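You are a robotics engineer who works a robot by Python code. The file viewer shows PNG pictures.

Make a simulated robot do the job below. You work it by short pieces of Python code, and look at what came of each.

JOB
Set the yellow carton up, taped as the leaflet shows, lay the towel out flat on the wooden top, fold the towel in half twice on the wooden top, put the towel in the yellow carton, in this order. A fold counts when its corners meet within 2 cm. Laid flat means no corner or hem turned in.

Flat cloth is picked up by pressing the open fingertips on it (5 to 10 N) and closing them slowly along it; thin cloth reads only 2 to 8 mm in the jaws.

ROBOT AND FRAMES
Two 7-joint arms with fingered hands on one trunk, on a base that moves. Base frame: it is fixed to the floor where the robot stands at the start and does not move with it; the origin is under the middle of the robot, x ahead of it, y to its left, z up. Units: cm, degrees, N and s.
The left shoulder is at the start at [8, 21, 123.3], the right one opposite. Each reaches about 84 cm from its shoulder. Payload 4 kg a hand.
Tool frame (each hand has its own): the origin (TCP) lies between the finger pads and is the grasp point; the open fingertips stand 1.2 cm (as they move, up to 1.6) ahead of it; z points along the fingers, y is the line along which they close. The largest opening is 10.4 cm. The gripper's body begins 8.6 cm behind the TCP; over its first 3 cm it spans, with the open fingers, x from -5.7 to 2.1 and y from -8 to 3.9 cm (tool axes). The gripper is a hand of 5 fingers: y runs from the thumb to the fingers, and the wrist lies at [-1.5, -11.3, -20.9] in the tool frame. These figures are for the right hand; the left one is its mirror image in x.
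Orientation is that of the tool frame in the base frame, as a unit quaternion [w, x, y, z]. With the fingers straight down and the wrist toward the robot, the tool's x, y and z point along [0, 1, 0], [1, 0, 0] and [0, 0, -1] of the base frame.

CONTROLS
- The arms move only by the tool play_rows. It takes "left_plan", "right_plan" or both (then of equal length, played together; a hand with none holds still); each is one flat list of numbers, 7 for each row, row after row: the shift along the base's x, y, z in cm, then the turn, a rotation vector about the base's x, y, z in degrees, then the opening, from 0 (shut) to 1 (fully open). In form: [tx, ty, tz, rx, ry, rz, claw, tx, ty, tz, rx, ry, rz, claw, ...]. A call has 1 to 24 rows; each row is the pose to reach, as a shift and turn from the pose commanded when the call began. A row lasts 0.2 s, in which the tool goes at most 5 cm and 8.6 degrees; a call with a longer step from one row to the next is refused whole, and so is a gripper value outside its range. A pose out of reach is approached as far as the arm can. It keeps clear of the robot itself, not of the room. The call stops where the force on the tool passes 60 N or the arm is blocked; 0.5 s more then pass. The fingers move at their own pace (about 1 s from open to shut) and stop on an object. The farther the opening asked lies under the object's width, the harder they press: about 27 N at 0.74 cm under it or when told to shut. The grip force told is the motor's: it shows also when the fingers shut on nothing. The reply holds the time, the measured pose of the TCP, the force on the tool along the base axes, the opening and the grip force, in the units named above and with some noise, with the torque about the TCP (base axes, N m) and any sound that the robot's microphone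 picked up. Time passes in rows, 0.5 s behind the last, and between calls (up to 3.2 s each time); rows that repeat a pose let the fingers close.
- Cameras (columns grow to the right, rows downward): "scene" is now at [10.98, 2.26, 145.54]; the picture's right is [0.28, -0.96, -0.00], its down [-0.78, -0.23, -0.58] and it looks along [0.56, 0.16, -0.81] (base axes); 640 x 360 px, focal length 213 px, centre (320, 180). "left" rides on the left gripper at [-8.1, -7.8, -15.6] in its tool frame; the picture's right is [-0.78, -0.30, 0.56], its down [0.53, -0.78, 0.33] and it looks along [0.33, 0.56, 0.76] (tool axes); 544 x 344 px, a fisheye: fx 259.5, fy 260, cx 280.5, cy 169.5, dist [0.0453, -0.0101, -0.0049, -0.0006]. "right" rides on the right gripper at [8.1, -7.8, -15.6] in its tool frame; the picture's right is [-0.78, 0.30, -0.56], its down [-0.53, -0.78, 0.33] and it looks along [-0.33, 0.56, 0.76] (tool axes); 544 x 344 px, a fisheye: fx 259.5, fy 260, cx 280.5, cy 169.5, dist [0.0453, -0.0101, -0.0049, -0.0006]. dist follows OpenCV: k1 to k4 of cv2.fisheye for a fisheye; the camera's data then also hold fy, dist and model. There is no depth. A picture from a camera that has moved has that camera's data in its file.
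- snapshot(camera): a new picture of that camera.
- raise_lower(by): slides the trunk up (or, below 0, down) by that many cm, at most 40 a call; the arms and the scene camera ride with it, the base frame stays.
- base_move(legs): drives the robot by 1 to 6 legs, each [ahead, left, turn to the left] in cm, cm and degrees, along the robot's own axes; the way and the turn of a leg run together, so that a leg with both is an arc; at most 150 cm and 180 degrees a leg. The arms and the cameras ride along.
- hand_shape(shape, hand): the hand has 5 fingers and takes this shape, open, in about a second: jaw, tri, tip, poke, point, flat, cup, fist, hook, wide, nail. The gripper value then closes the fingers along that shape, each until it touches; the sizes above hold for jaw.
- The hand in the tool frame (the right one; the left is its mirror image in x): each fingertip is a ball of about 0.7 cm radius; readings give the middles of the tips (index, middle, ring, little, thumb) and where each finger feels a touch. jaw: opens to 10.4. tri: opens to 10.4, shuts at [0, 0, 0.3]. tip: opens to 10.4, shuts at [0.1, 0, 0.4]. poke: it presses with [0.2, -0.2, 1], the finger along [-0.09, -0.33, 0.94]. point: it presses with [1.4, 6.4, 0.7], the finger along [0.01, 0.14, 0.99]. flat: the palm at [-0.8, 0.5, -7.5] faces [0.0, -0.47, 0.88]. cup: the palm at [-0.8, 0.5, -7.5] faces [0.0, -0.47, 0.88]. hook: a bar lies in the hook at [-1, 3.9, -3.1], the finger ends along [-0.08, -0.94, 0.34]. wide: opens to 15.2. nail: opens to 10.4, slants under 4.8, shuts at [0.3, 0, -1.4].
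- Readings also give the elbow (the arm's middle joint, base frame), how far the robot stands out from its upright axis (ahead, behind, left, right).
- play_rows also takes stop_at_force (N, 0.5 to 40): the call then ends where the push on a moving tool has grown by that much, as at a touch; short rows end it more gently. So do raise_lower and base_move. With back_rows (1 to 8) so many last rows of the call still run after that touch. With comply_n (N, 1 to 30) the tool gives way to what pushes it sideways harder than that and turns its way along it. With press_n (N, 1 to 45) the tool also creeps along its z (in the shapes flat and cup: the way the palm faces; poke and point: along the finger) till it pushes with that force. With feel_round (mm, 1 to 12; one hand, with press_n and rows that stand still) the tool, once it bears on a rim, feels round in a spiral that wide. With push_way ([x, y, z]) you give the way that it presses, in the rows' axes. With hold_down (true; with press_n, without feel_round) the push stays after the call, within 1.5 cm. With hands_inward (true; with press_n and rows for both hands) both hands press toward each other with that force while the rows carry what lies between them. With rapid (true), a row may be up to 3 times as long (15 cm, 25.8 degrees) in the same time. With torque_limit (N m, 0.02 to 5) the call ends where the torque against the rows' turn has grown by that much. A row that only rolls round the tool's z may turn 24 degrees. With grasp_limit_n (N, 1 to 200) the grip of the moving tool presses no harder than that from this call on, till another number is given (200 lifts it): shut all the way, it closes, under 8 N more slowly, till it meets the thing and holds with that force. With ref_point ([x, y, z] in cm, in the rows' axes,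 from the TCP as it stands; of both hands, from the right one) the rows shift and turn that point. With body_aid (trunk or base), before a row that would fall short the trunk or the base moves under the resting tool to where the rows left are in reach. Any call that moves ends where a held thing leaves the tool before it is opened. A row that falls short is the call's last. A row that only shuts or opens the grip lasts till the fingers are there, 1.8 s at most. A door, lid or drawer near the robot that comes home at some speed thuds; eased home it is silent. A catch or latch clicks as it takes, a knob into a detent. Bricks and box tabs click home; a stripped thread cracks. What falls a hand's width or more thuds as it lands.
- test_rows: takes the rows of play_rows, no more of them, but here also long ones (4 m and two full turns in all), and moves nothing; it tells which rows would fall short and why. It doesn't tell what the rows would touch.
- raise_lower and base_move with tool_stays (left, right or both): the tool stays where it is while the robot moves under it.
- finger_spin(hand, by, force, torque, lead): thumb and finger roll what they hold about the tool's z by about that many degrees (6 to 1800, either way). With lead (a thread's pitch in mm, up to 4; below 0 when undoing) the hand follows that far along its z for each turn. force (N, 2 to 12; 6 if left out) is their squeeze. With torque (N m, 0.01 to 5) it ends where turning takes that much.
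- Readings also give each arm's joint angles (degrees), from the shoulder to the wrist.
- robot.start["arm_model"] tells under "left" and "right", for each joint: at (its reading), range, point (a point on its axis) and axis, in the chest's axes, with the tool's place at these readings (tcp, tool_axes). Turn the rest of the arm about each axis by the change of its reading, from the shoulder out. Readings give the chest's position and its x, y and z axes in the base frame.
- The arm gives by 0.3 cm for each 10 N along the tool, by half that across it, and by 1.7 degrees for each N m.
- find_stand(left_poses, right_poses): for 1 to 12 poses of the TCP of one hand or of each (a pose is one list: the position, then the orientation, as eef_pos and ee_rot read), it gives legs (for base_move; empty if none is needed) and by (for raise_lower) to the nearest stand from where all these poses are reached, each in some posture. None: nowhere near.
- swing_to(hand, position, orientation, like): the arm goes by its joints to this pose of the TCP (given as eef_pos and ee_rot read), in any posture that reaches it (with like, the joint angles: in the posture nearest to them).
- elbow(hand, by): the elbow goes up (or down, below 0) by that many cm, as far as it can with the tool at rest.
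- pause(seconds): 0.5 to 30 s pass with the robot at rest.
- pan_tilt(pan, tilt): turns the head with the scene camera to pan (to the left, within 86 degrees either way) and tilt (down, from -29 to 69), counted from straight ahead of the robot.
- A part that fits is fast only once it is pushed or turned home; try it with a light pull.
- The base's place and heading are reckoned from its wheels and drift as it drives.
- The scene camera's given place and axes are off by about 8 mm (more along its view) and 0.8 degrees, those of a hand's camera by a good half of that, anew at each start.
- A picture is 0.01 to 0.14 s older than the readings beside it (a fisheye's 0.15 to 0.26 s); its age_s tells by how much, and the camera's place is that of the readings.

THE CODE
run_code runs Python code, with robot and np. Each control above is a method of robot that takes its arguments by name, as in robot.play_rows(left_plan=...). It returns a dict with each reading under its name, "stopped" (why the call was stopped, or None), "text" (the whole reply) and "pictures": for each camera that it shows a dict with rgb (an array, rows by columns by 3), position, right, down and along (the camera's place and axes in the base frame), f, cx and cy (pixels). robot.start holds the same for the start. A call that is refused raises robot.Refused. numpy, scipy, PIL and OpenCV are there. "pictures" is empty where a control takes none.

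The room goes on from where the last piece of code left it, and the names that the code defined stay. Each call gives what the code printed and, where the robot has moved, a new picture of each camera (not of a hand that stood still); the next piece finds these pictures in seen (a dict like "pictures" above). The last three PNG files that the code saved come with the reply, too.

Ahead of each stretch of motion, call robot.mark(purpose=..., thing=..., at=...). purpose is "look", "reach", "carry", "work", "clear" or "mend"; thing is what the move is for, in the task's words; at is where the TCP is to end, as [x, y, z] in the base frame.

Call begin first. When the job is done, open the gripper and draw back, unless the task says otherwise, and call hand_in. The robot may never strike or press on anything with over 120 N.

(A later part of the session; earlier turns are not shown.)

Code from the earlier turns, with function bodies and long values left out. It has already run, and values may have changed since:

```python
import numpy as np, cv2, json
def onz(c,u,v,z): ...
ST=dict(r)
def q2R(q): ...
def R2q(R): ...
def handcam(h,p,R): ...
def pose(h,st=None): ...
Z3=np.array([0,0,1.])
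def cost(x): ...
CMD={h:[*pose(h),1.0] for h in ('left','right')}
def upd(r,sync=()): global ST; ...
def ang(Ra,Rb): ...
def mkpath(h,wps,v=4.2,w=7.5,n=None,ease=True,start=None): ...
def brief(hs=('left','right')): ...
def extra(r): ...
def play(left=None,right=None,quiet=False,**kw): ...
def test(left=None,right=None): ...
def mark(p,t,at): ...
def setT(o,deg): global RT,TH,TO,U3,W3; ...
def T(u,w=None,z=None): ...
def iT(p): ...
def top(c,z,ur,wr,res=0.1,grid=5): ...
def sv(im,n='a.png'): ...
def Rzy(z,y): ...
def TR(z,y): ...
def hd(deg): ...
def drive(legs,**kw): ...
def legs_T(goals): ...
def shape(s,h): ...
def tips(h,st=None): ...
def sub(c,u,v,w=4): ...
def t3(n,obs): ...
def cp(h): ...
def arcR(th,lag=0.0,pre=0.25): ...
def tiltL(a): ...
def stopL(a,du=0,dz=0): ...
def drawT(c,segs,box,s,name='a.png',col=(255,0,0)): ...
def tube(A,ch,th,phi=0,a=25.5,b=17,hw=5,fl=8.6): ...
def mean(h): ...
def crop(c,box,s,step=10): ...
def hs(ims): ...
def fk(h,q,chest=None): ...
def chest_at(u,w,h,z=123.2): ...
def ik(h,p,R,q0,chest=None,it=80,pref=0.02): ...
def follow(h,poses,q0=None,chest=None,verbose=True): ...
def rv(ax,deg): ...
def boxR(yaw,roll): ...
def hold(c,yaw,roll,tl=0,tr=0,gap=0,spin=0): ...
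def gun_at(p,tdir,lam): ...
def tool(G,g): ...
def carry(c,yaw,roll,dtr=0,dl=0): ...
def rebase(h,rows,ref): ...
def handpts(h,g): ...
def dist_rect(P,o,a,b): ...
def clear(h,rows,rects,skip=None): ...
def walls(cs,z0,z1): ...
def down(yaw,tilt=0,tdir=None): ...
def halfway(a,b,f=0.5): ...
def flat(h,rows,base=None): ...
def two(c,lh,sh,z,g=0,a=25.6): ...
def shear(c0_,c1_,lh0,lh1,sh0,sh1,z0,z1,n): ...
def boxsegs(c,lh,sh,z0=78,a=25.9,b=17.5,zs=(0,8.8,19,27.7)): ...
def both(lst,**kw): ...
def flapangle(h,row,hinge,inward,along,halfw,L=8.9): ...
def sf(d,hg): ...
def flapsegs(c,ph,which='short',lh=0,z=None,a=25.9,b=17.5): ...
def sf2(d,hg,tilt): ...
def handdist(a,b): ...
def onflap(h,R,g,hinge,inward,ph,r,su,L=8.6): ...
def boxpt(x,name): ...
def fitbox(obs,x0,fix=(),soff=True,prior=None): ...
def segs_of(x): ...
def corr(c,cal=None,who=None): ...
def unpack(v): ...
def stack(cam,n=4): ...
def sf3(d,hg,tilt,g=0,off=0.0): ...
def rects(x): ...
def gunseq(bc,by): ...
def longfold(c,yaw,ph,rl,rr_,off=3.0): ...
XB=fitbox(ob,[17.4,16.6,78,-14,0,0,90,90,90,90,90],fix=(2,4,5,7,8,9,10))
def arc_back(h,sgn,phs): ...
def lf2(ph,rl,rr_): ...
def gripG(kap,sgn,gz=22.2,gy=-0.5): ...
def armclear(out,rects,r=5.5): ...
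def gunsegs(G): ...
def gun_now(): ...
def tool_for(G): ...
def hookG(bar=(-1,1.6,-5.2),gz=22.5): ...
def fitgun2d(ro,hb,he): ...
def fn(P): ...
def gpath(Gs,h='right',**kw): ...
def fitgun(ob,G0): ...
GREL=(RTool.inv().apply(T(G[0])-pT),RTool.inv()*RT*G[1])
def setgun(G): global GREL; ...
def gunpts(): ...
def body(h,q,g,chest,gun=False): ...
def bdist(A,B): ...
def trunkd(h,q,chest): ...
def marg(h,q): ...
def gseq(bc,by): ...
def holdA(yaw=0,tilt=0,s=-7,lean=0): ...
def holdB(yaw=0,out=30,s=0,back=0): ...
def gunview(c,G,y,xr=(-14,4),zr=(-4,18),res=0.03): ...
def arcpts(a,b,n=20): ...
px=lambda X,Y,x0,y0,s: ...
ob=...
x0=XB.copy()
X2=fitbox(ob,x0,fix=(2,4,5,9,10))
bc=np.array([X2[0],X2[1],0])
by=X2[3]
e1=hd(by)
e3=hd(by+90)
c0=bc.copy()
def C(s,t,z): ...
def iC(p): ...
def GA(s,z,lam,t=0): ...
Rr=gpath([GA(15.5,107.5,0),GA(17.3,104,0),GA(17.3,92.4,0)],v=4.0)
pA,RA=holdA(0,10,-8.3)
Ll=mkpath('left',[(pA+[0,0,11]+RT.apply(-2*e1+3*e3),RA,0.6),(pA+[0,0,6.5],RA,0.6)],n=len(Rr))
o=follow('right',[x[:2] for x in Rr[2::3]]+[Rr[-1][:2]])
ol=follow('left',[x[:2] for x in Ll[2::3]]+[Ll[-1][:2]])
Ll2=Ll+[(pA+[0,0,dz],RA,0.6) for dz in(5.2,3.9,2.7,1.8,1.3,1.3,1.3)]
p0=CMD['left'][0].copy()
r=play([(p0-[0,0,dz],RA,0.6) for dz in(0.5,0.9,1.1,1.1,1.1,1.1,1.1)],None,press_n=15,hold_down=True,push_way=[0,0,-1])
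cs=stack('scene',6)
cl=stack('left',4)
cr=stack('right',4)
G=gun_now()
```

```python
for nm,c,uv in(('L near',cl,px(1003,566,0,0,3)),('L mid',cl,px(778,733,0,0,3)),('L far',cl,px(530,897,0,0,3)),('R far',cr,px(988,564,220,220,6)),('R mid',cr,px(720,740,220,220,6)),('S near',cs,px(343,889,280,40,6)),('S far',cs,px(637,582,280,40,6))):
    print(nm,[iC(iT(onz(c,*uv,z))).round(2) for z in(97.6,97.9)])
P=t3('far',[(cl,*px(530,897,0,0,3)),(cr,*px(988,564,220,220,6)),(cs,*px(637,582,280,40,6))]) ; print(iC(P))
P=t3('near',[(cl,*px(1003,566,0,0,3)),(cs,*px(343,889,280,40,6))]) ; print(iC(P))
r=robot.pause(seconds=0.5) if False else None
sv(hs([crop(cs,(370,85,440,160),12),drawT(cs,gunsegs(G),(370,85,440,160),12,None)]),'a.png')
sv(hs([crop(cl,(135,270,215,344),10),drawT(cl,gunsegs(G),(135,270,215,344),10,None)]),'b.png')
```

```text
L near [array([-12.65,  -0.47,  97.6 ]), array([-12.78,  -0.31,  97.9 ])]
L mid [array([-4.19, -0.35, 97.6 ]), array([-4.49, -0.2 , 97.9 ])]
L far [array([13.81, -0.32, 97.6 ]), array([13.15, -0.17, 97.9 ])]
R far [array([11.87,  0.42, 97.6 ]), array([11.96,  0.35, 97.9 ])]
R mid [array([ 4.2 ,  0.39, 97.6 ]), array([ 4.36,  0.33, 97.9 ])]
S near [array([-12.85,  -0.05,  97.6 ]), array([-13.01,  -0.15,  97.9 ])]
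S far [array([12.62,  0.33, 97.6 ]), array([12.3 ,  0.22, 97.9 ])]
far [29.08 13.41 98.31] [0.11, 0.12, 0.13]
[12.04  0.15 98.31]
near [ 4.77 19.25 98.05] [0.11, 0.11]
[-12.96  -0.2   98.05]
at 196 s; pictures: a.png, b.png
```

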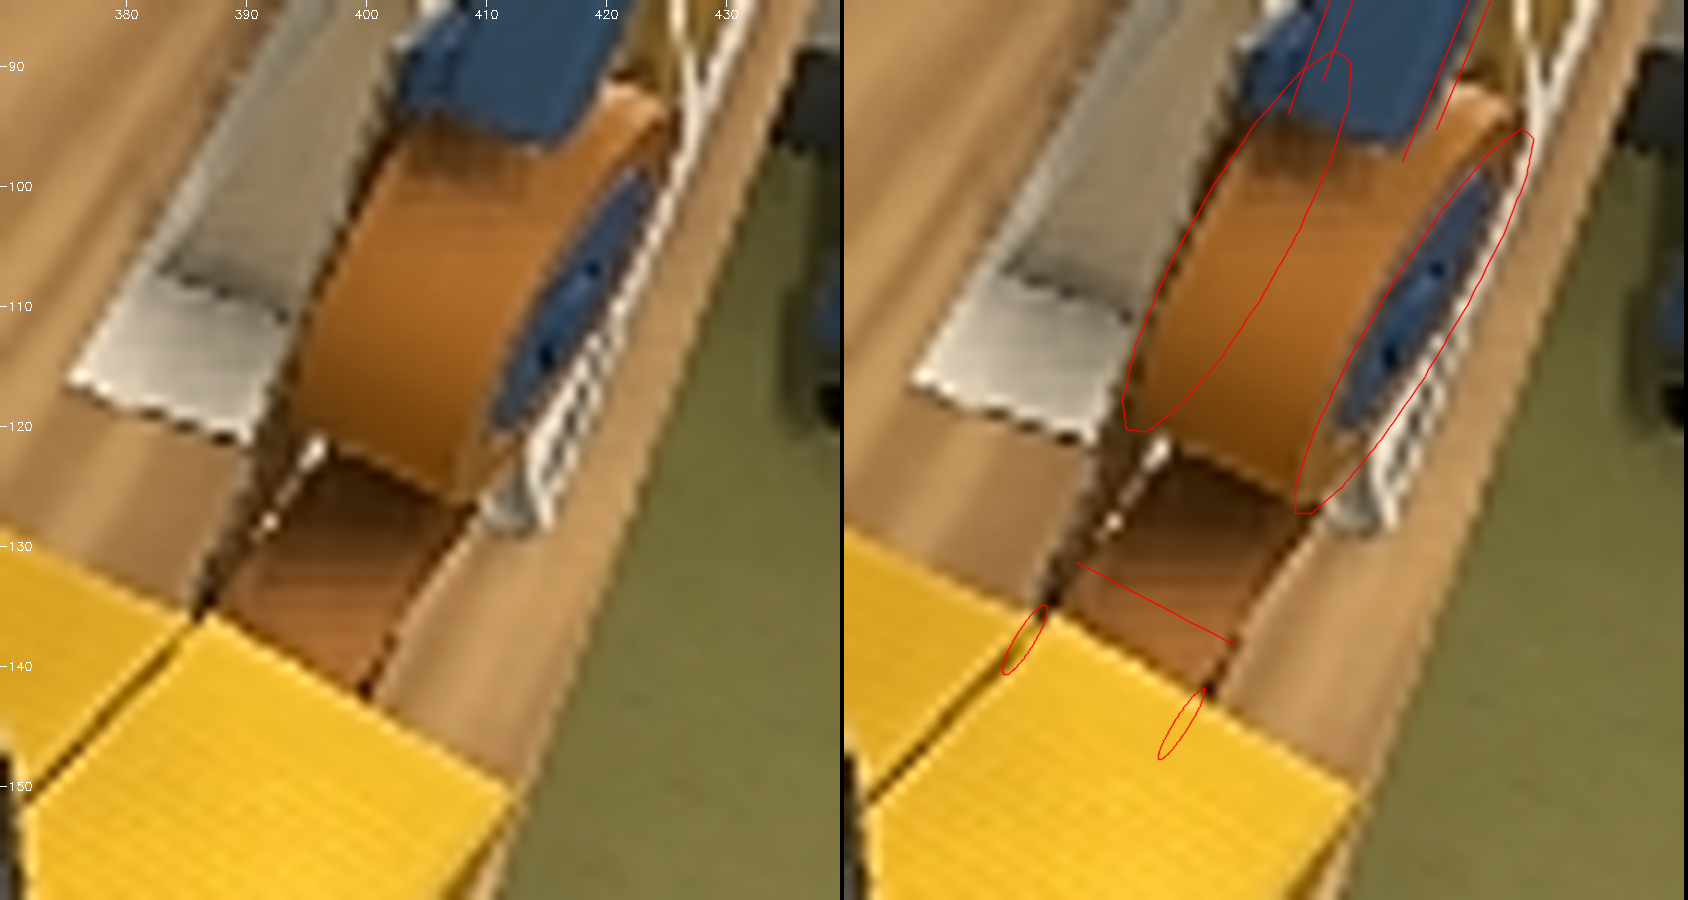

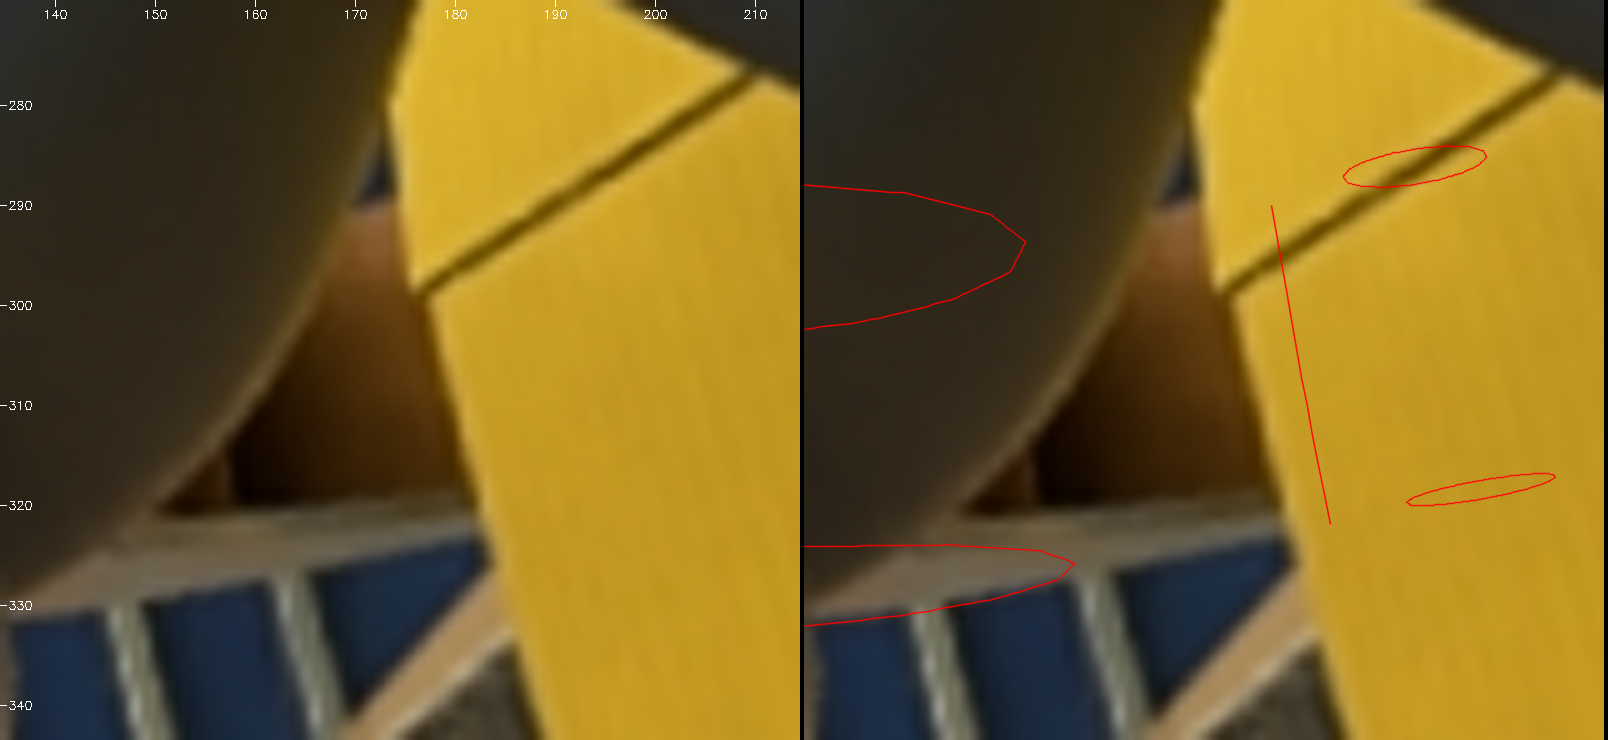

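```python
ZT=97.9
def grows(L): return [tool_for(g)+(0,) for g in L]
def gstat():
    G=gun_now(); f=np.array(mean('right') or [0,0,0]); fl=np.array(mean('left') or [0,0,0]); cv=lambda f:np.array([RT.inv().apply(f)@e1,RT.inv().apply(f)@e3,f[2]]).round(1)
    gz=G[1].apply([0,0,1]); print('roller',iC(G[0]).round(2),'lean %.1f side %.1f'%(np.degrees(np.arctan2(-gz@e1,gz[2])),np.degrees(np.arcsin(gz@e3))),'Fr mean',cv(f+[0,0,4.05]),'now',cv(np.array(ST['right_contact_force'])+[0,0,4.05]),'M',cv(np.array(ST['right_wrist_torque'])*10)/10,'Fl',cv(fl),'left',iC(iT(pose('left')[0])).round(2),'tips',np.array(ST['right_fingertips'])[:4,1:].round(2).tolist())
mark('work','tape on the far end wall of the yellow carton',tool_for(GA(14,91.9,0,0.5))[0])
rows=grows([GA(s,91.9+max(0,s-15.5)*0.2,0,0.5) for s in(16.7,16.1,15.5,15.0,14.6,14.3,14.0,13.75,13.5,13.25,13.0,12.75)])
r=play(None,rows,stop_at_force=2.2); gstat(); print(r['text'][:300])
```

```text
> left_still pressing with: 15
  > left_touch: [[-0.99, 4.21, 1.22], -, -, -, [-0.47, -4.46, 1.14]]
  > right_touch: [[0.77, -0.53, -6.13], [-1.05, -0.2, -5.81], [-2.67, -0.19, -5.57], [-4.91, 2.51, -6.03], -]
  > right joints allow a turn about the tool's z of: [70.0, -70.0]
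  > stopped in row 12 (right hand): the force on the tool changed by as much as was asked; the commanded pose now lies on the row's line, as far along as the tool got
STOPPED stopped in row 12 (right hand): the force on the tool changed by as much as was asked; the commanded pose now lies on the row's line, as far along as the tool got
right p [ 81.26  13.68 119.02] err [0. 0. 0.] rerr 0.0 F [0.5, -0.5, -3.9] w 0.7 gf 28.0 q [43.0, 76.5, -58.2, 53.8, 122.8, -68.9, 24.8]
roller [13.89  0.04 91.93] lean 0.7 side 0.0 Fr mean [ 0.  -0.1 -0.1] now [ 0.7 -0.3  0.1] M [ 0.24 -0.11  0.08] Fl [-0.7  0.1 11.2] left [-8.2  -0.28 98.66] tips [[-0.71, -5.8], [-0.59, -5.38], [-0.4, -5.1], [0.68, -4.05]]
t: 199.3
left_eef_pos: [60.82, 16.92, 98.66]
left_ee_rot: [0.022, 0.974, -0.21, 0.086]
left_contact_force: [0.1, 1.5, 15.5]
left_still pressing with: 15
left_wrist_torque: [-0.2, 0.19, 0.02]
left_gripper_width: 6.23
left_grip_force: 0.1
left_shape: jaw
left_fingertips: [[-0.57, 3.85, 0.38], [1.06, 3
at 199 s; pictures: scene, right
```

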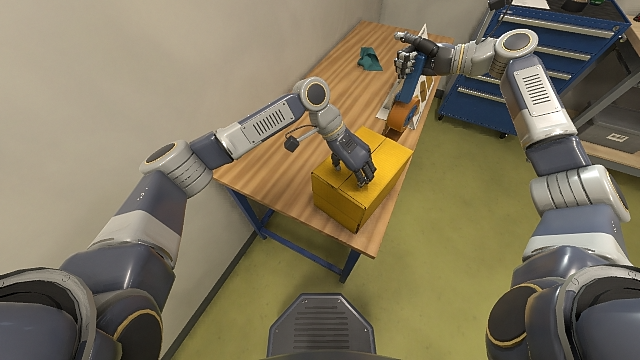

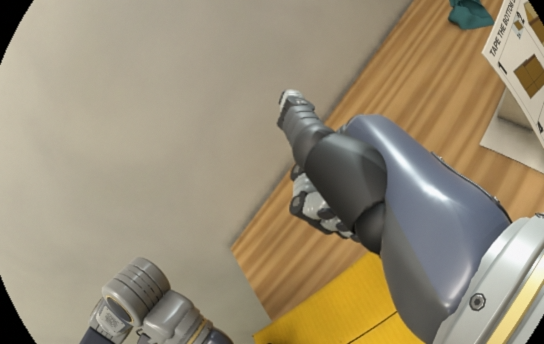

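```python
tcpG=-GREL[1].inv().apply(GREL[0]); print('tcp in gun',tcpG)
COM=np.array([tcpG[0]-7.1,tcpG[1]+4.9,11.0]); print(COM)
def cvec(f): v=RT.inv().apply(np.array(f,float)); return np.array([v@e1,v@e3,v[2]])
def rollF():
    p,R=pose('right'); com=R.apply(GREL[0]+GREL[1].apply(COM))/100; rr=R.apply(GREL[0])/100
    M=np.array(ST['right_wrist_torque'])-np.cross(com,[0,0,-4.05]); Fp=np.cross(M,rr)/(rr@rr)
    F=np.array(ST['right_contact_force'])+[0,0,4.05]; u=rr/np.linalg.norm(rr)
    return cvec(Fp+u*(F@u)).round(1),cvec(M).round(2)
print(rollF())
G0=gun_now()
rows=grows([GA(s,91.9,0.4,0.1) for s in(13.6,13.3,13.1,13.1,13.1)])
r=play(None,rows); gstat(); print(rollF())
cs=stack('scene',6); cl=stack('left',4); G=gun_now()
sv(hs([crop(cs,(360,30,450,160),8),drawT(cs,gunsegs(G),(360,30,450,160),8,None)]),'a.png')
sv(hs([crop(cl,(135,270,215,344),10),drawT(cl,gunsegs(G),(135,270,215,344),10,None)]),'b.png')
```

```text
tcp in gun [ 1.75 -5.1  27.12]
[-5.35 -0.2  11.  ]
(array([1.5, 0.2, 0.1]), array([ 0.04, -0.41,  0.08]))
  > left_mean force: [-1.01, 0.46, 15.15]
  > left_still pressing with: 15
  > left_touch: [[-0.99, 4.23, 1.14], -, -, -, [-0.46, -4.42, 1.19]]
  > right_mean force: [3.29, -1.09, -4.38]
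  > right_touch: [[0.66, -0.57, -6.05], [-1.13, -0.24, -5.8], [-3.1, 2.31, -6.54], [-4.97, 2.66, -6.06], -]
  > right joints allow a turn about the tool's z of: [70.0, -70.0]
right p [ 80.91  14.13 118.92] err [ 0.19  0.15 -0.08] rerr 0.6 F [2.4, -0.8, -4.9] w 0.7 gf 27.2 q [43.3, 76.1, -58.2, 55.2, 122.5, -68.5, 25.4]
roller [13.47  0.31 91.84] lean 0.9 side 0.0 Fr mean [ 3.4  0.4 -0.3] now [ 2.5  0.3 -0.9] M [ 0.2  -0.57  0.19] Fl [-1.1  0.  15.2] left [-8.19 -0.31 98.64] tips [[-0.79, -5.84], [-0.59, -5.38], [-0.4, -5.1], [0.68, -4.05]]
(array([ 3.3, -0.1, -0.7]), array([ 0.  , -0.87,  0.19]))
at 200 s; pictures: scene, right, a.png, b.png
```

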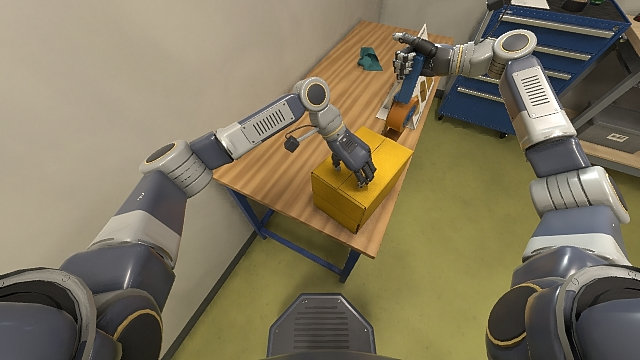

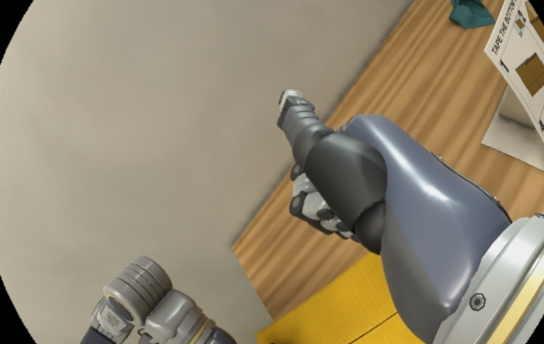

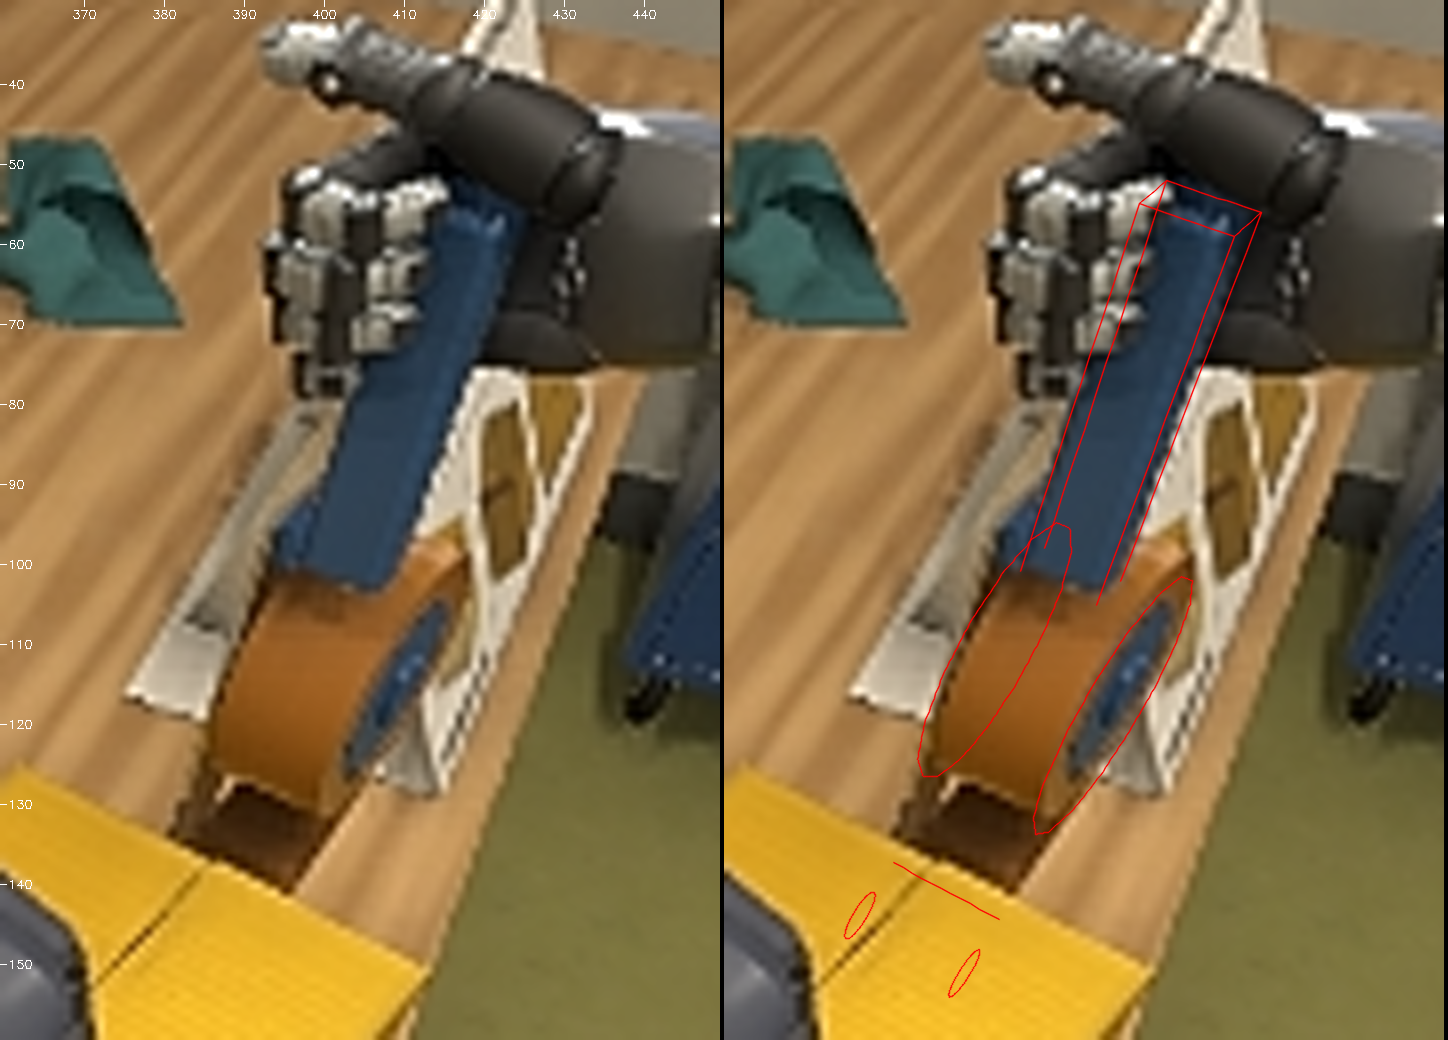

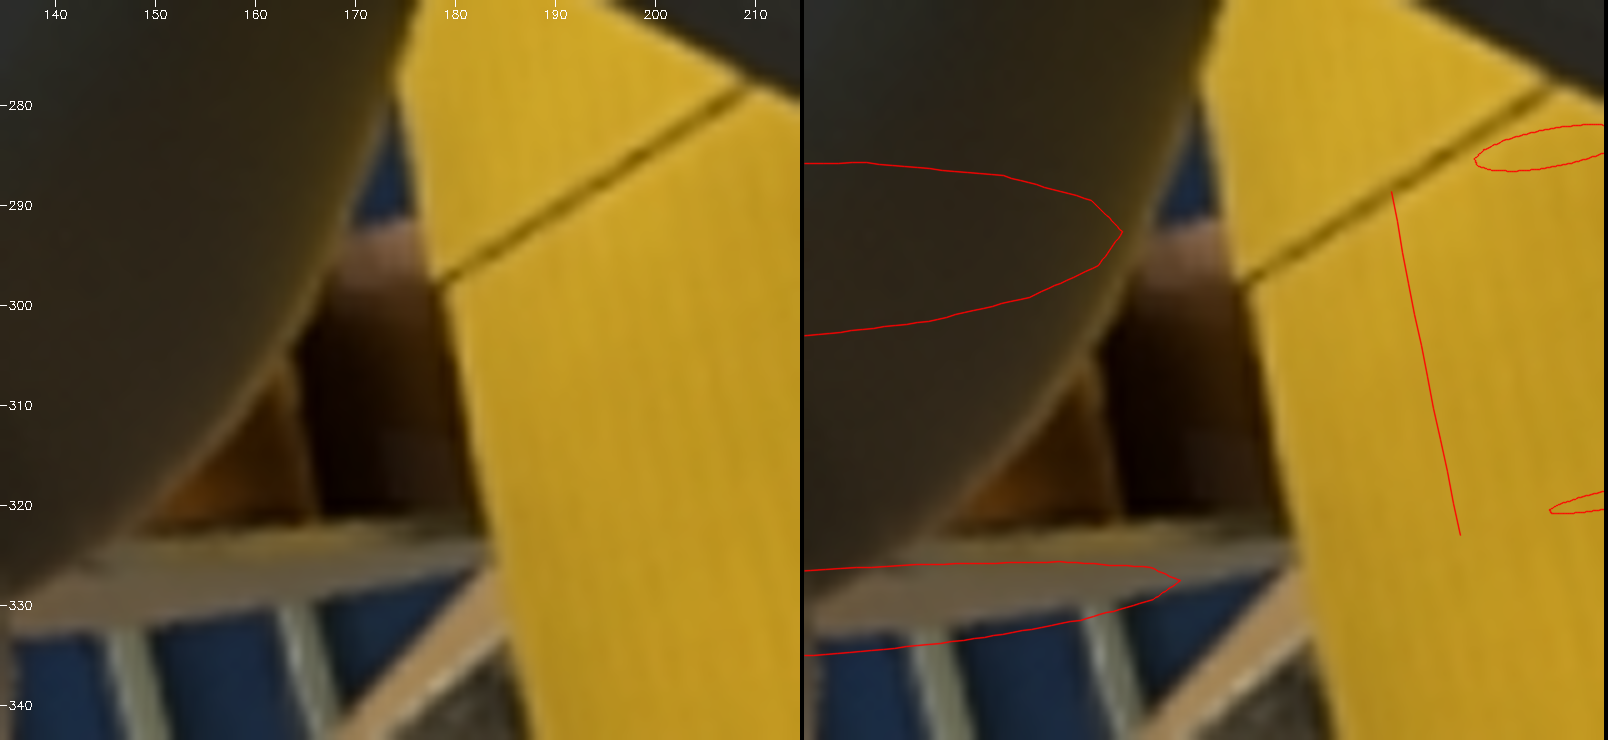

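```python
mark('work','tape on the far end wall of the yellow carton',tool_for(GA(13.1,95.5,0.4,0.1))[0])
rows=grows([GA(13.1,z,0.4,0.1) for z in(92.4,93.1,93.9,94.7,95.3,95.5,95.5,95.5)])
r=play(None,rows); gstat(); print(rollF())
cs=stack('scene',6); cl=stack('left',4); cr=stack('right',4); G=gun_now()
sv(hs([crop(cs,(340,20,450,200),7),drawT(cs,gunsegs(G)+segs_of(X2),(340,20,450,200),7,None)]),'a.png')
sv(hs([crop(cl,(135,270,215,344),10),drawT(cl,gunsegs(G),(135,270,215,344),10,None)]),'b.png')
```

```text
> left_mean force: [-1.13, 0.48, 14.85]
  > left_still pressing with: 15
  > left_touch: [[-1.01, 4.11, 1.24], -, -, -, [-0.29, -4.34, 1.08]]
  > right_mean force: [2.9, -1.46, -4.7]
  > right_touch: [[0.72, -0.5, -6.13], [-1.09, -0.23, -5.79], [-3.09, 2.13, -6.48], [-4.88, 2.58, -6.09], -]
  > right joints allow a turn about the tool's z of: [70.0, -70.0]
right p [ 80.68  14.12 122.54] err [-0.04  0.14 -0.06] rerr 0.7 F [3.6, -0.4, -5.0] w 0.7 gf 27.0 q [42.8, 79.6, -56.3, 54.9, 122.5, -69.9, 28.9]
roller [13.3   0.24 95.45] lean 0.9 side -0.0 Fr mean [ 3.2 -0.1 -0.7] now [ 3.4  1.1 -1. ] M [ 0.28 -0.59  0.19] Fl [-1.2 -0.  14.8] left [-8.22 -0.31 98.63] tips [[-0.79, -5.84], [-0.59, -5.38], [-0.4, -5.1], [0.68, -4.05]]
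(array([ 3.4,  0.2, -0.8]), array([ 0.08, -0.89,  0.19]))
at 202 s; pictures: scene, right, a.png, b.png
```

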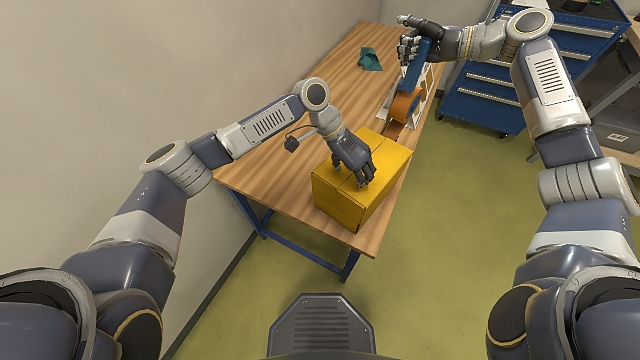

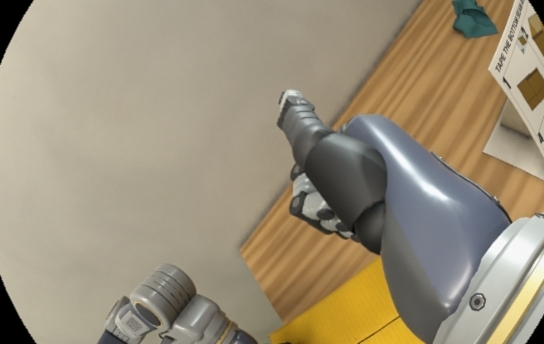

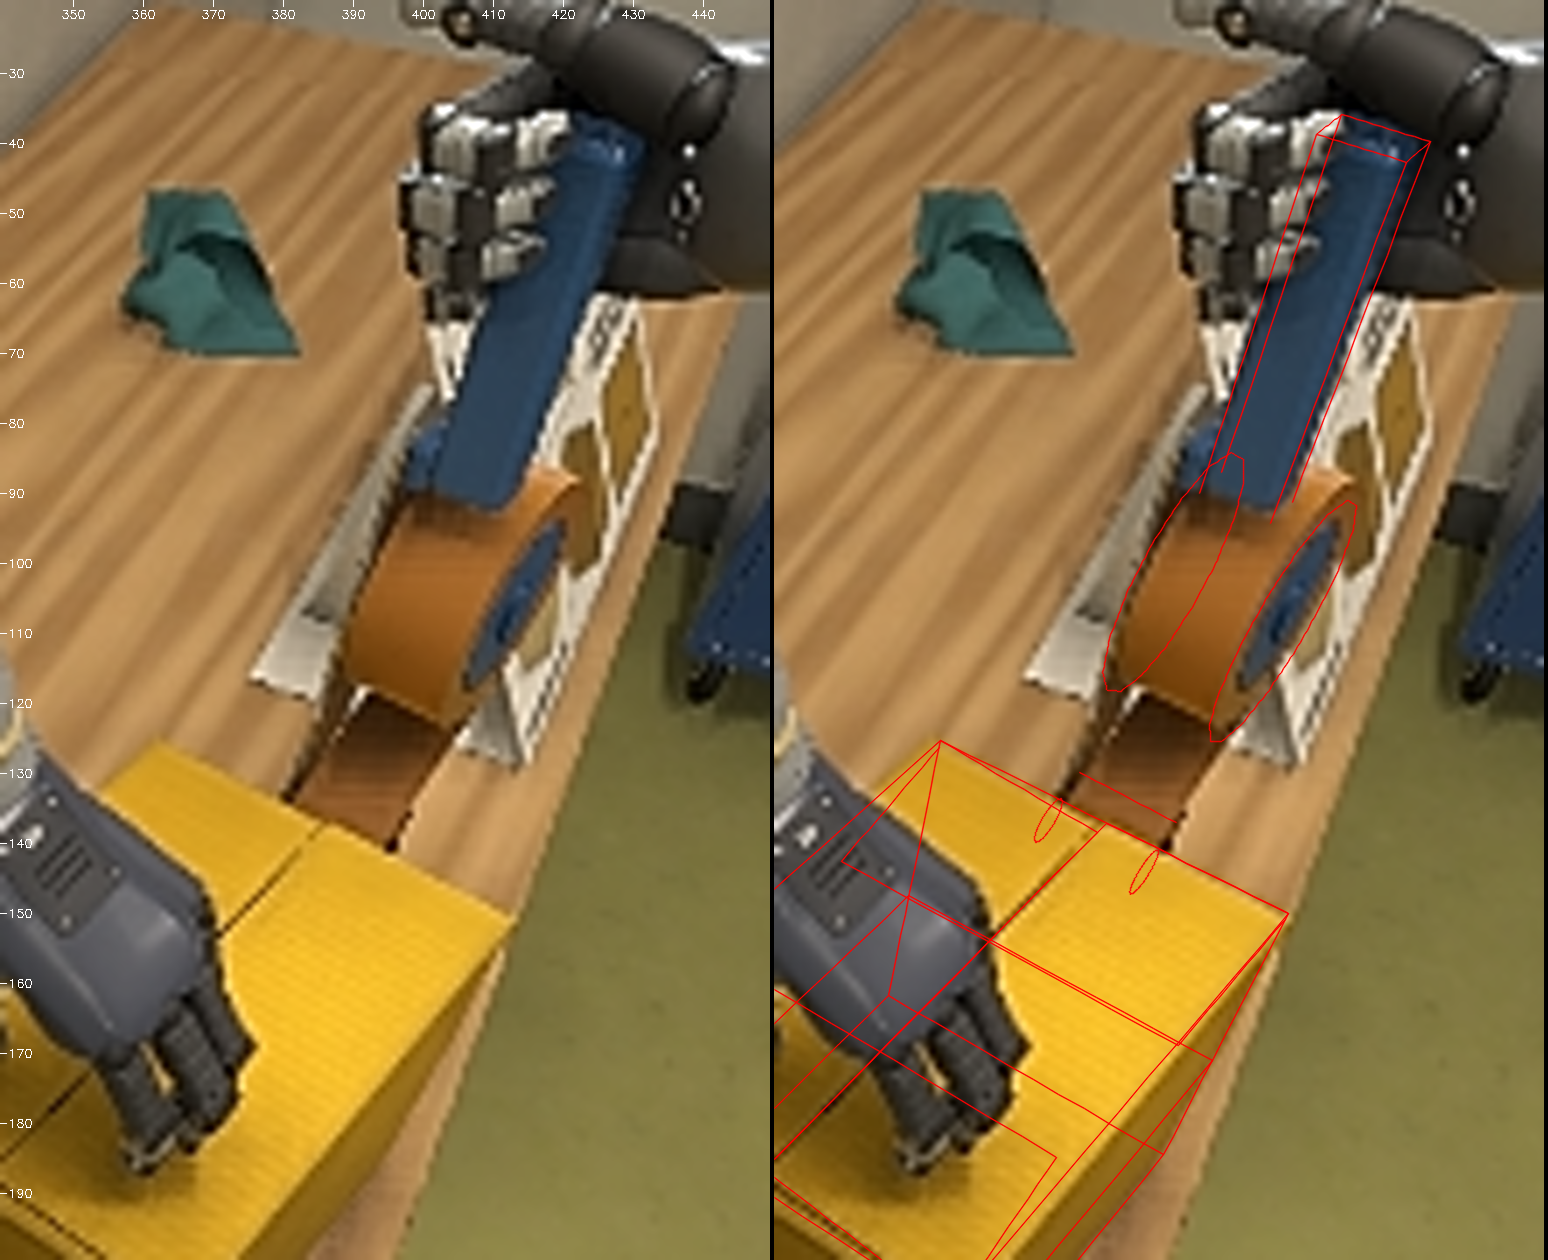

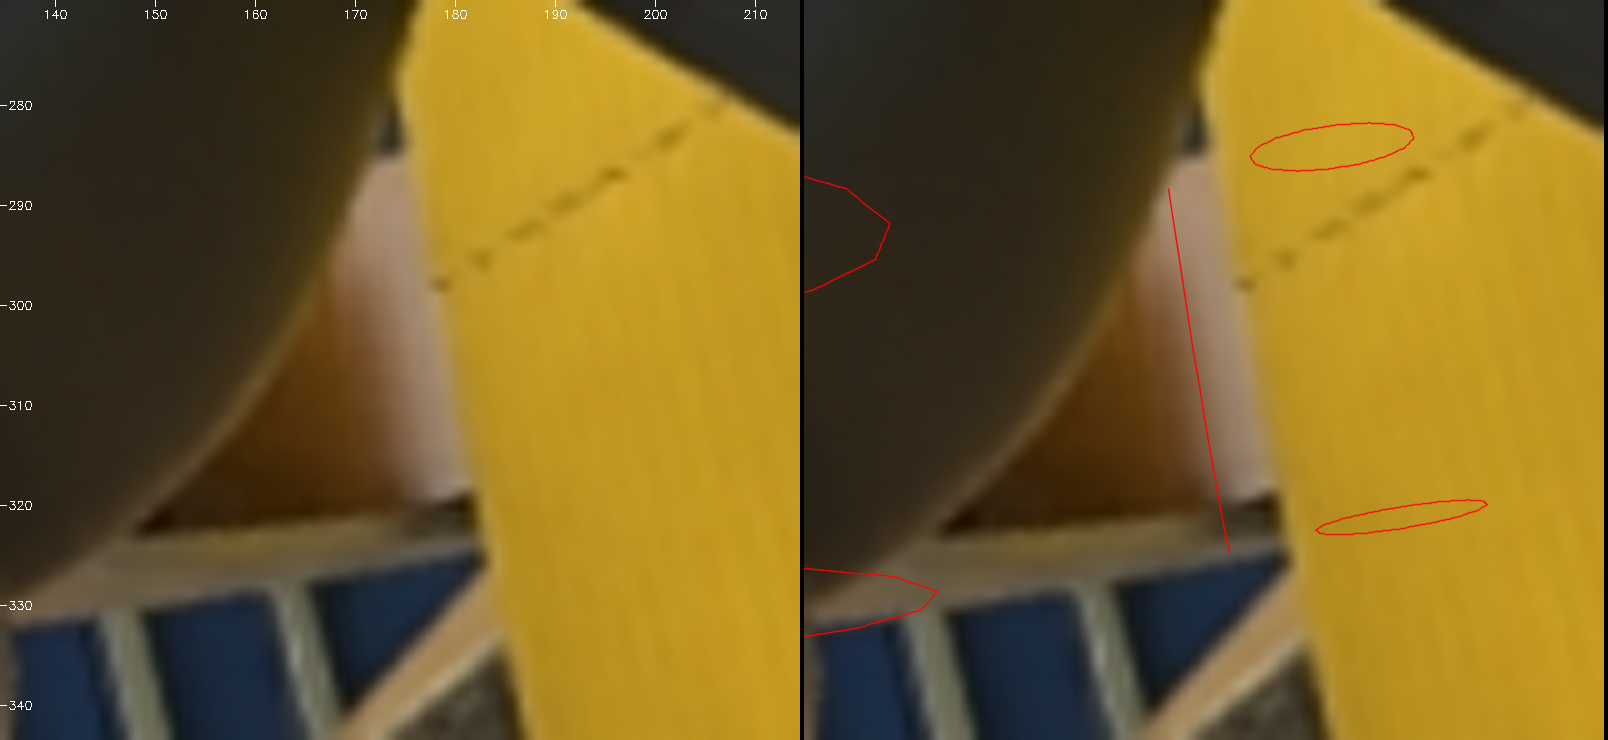

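```python
mark('work','tape over the far edge of the yellow carton',tool_for(GA(10.5,98.95,0.4,0.1))[0])
rows=grows([GA(s,z,0.4,0.1) for s,z in((13.1,96.0),(13.1,96.7),(13.1,97.3),(12.85,97.95),(12.6,98.55),(12.3,98.9),(11.7,98.95),(11.0,98.95),(10.5,98.95),(10.5,98.95),(10.5,98.95))])
r=play(None,rows); gstat(); print(rollF())
cs=stack('scene',6); cl=stack('left',4); cr=stack('right',4); G=gun_now()
sv(hs([crop(cs,(355,95,425,170),12),drawT(cs,gunsegs(G)+segs_of(X2),(355,95,425,170),12,None)]),'a.png')
sv(hs([crop(cl,(135,260,215,344),10),drawT(cl,gunsegs(G),(135,260,215,344),10,None)]),'b.png')
```

```text
> left_mean force: [-0.53, -0.63, 14.43]
  > left_still pressing with: 15
  > left_touch: [[-0.97, 3.91, 1.11], -, -, -, [-0.36, -3.68, 1.22]]
  > right_mean force: [0.05, -0.02, -4.15]
  > right_touch: [[0.67, -0.49, -6.13], [-1.05, -0.36, -5.84], [-2.7, -0.27, -5.59], [-4.59, 1.06, -4.24], -]
  > right joints allow a turn about the tool's z of: [70.0, -90.0]
  > heard: rip
right p [ 78.38  15.24 125.97] err [ 0.03  0.19 -0.08] rerr 1.0 F [0.1, 0.1, -3.8] w 0.7 gf 27.6 q [44.4, 82.1, -56.2, 61.4, 122.8, -67.9, 37.3]
roller [10.01  0.35 98.83] lean -0.6 side -0.1 Fr mean [ 0.1  0.  -0.1] now [0.1 0.1 0.2] M [ 0.21  0.3  -0.01] Fl [-0.2 -0.8 14.4] left [-8.17 -0.45 98.59] tips [[-0.71, -5.77], [-0.44, -5.45], [-0.46, -5.2], [0.56, -4.05]]
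(array([-0.1,  0.1,  0.2]), array([ 0.02,  0.02, -0.01]))
at 206 s; pictures: scene, right, left, a.png, b.png
```

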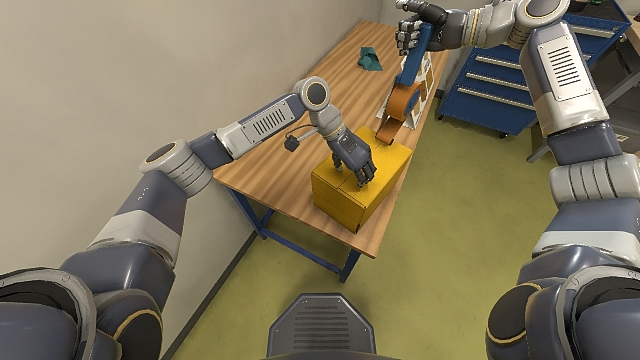

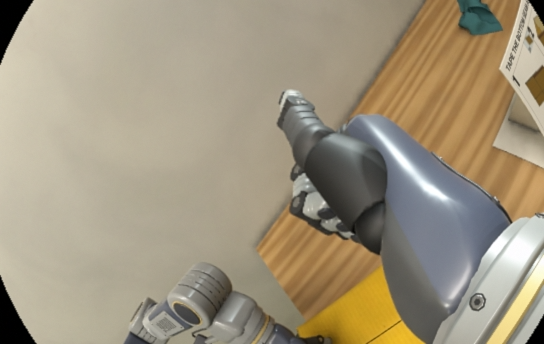

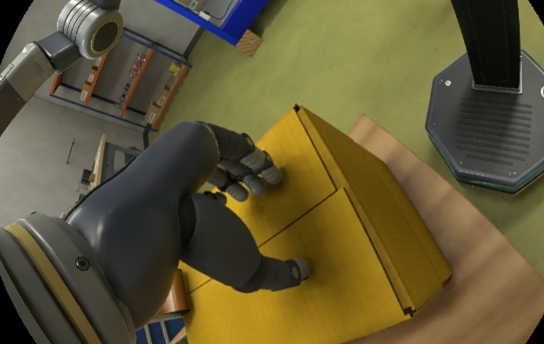

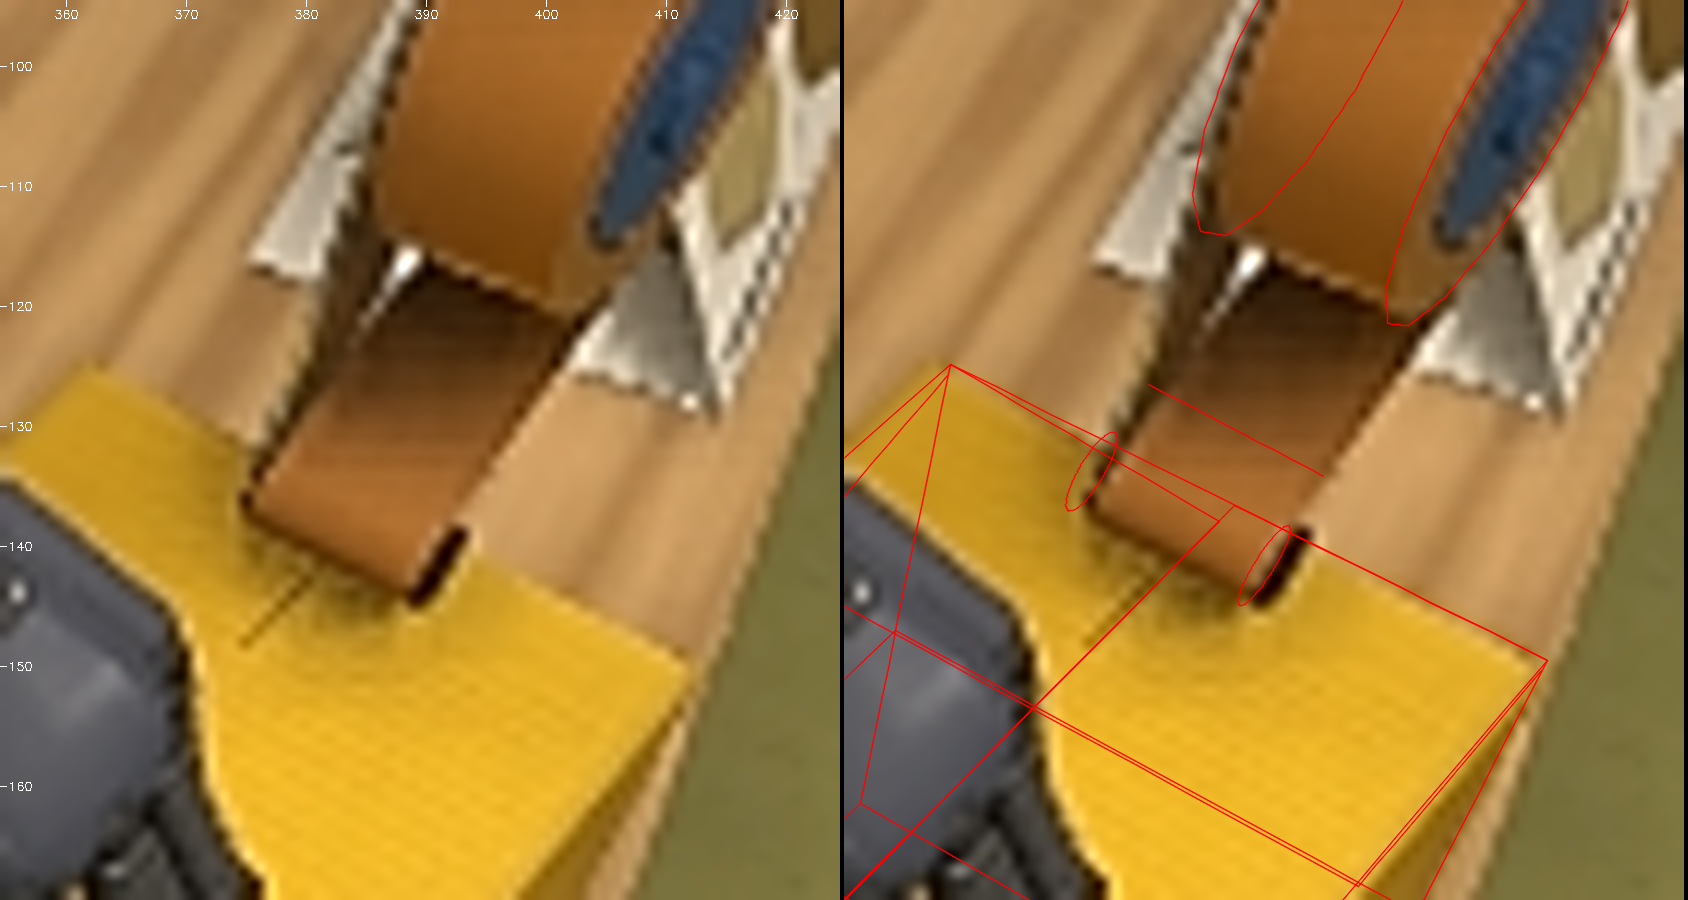

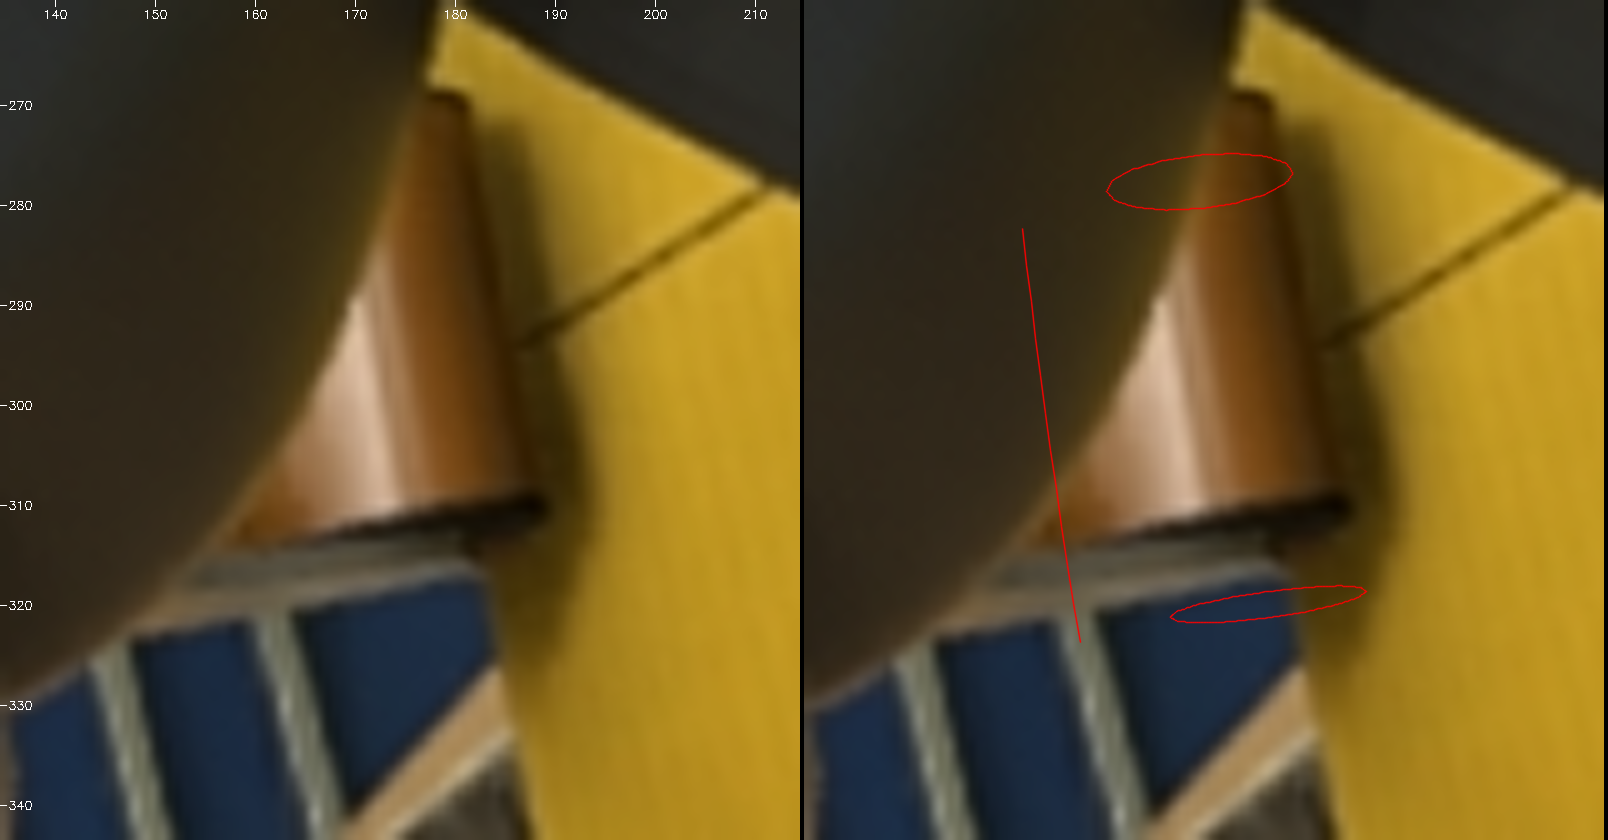

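```python
mark('look','tape at the far edge of the yellow carton',tool_for(GA(10.5,102,0.4,0.1))[0])
rows=grows([GA(10.5,z,0.4,0.1) for z in(99.6,100.6,101.5,102,102,102)])
r=play(None,rows); gstat(); print(rollF())
cs=stack('scene',8); cl=stack('left',6); cr=stack('right',4); G=gun_now()
sv(hs([crop(cs,(355,85,425,160),12),drawT(cs,gunsegs(G)+segs_of(X2),(355,85,425,160),12,None)]),'a.png')
sv(hs([crop(cl,(135,260,215,344),10),drawT(cl,gunsegs(G),(135,260,215,344),10,None)]),'b.png')
```

```text
> left_mean force: [-1.38, 0.4, 15.65]
  > left_still pressing with: 15
  > left_touch: [[-0.85, 3.81, 1.13], -, -, -, [-0.26, -3.93, 1.06]]
  > right_mean force: [-0.24, -0.03, -4.19]
  > right_touch: [[0.68, -0.44, -6.22], [-1.12, -0.33, -5.78], [-2.77, -0.2, -5.62], [-4.53, 1.04, -4.3], -]
  > right joints allow a turn about the tool's z of: [70.0, -90.0]
right p [ 78.43  15.15 129.11] err [0.08 0.1  0.01] rerr 1.1 F [0.2, -0.1, -3.6] w 0.7 gf 26.9 q [43.5, 85.9, -55.1, 59.3, 123.8, -69.3, 39.4]
roller [ 10.04   0.27 101.97] lean -0.7 side -0.1 Fr mean [-0.2 -0.1 -0.1] now [ 0.2 -0.   0.4] M [0.2  0.3  0.01] Fl [-1.4 -0.2 15.6] left [-8.21 -0.44 98.58] tips [[-0.71, -5.77], [-0.44, -5.45], [-0.46, -5.2], [0.56, -4.05]]
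(array([-0.1,  0.1,  0.4]), array([0.01, 0.02, 0.01]))
at 207 s; pictures: scene, right, a.png, b.png
```

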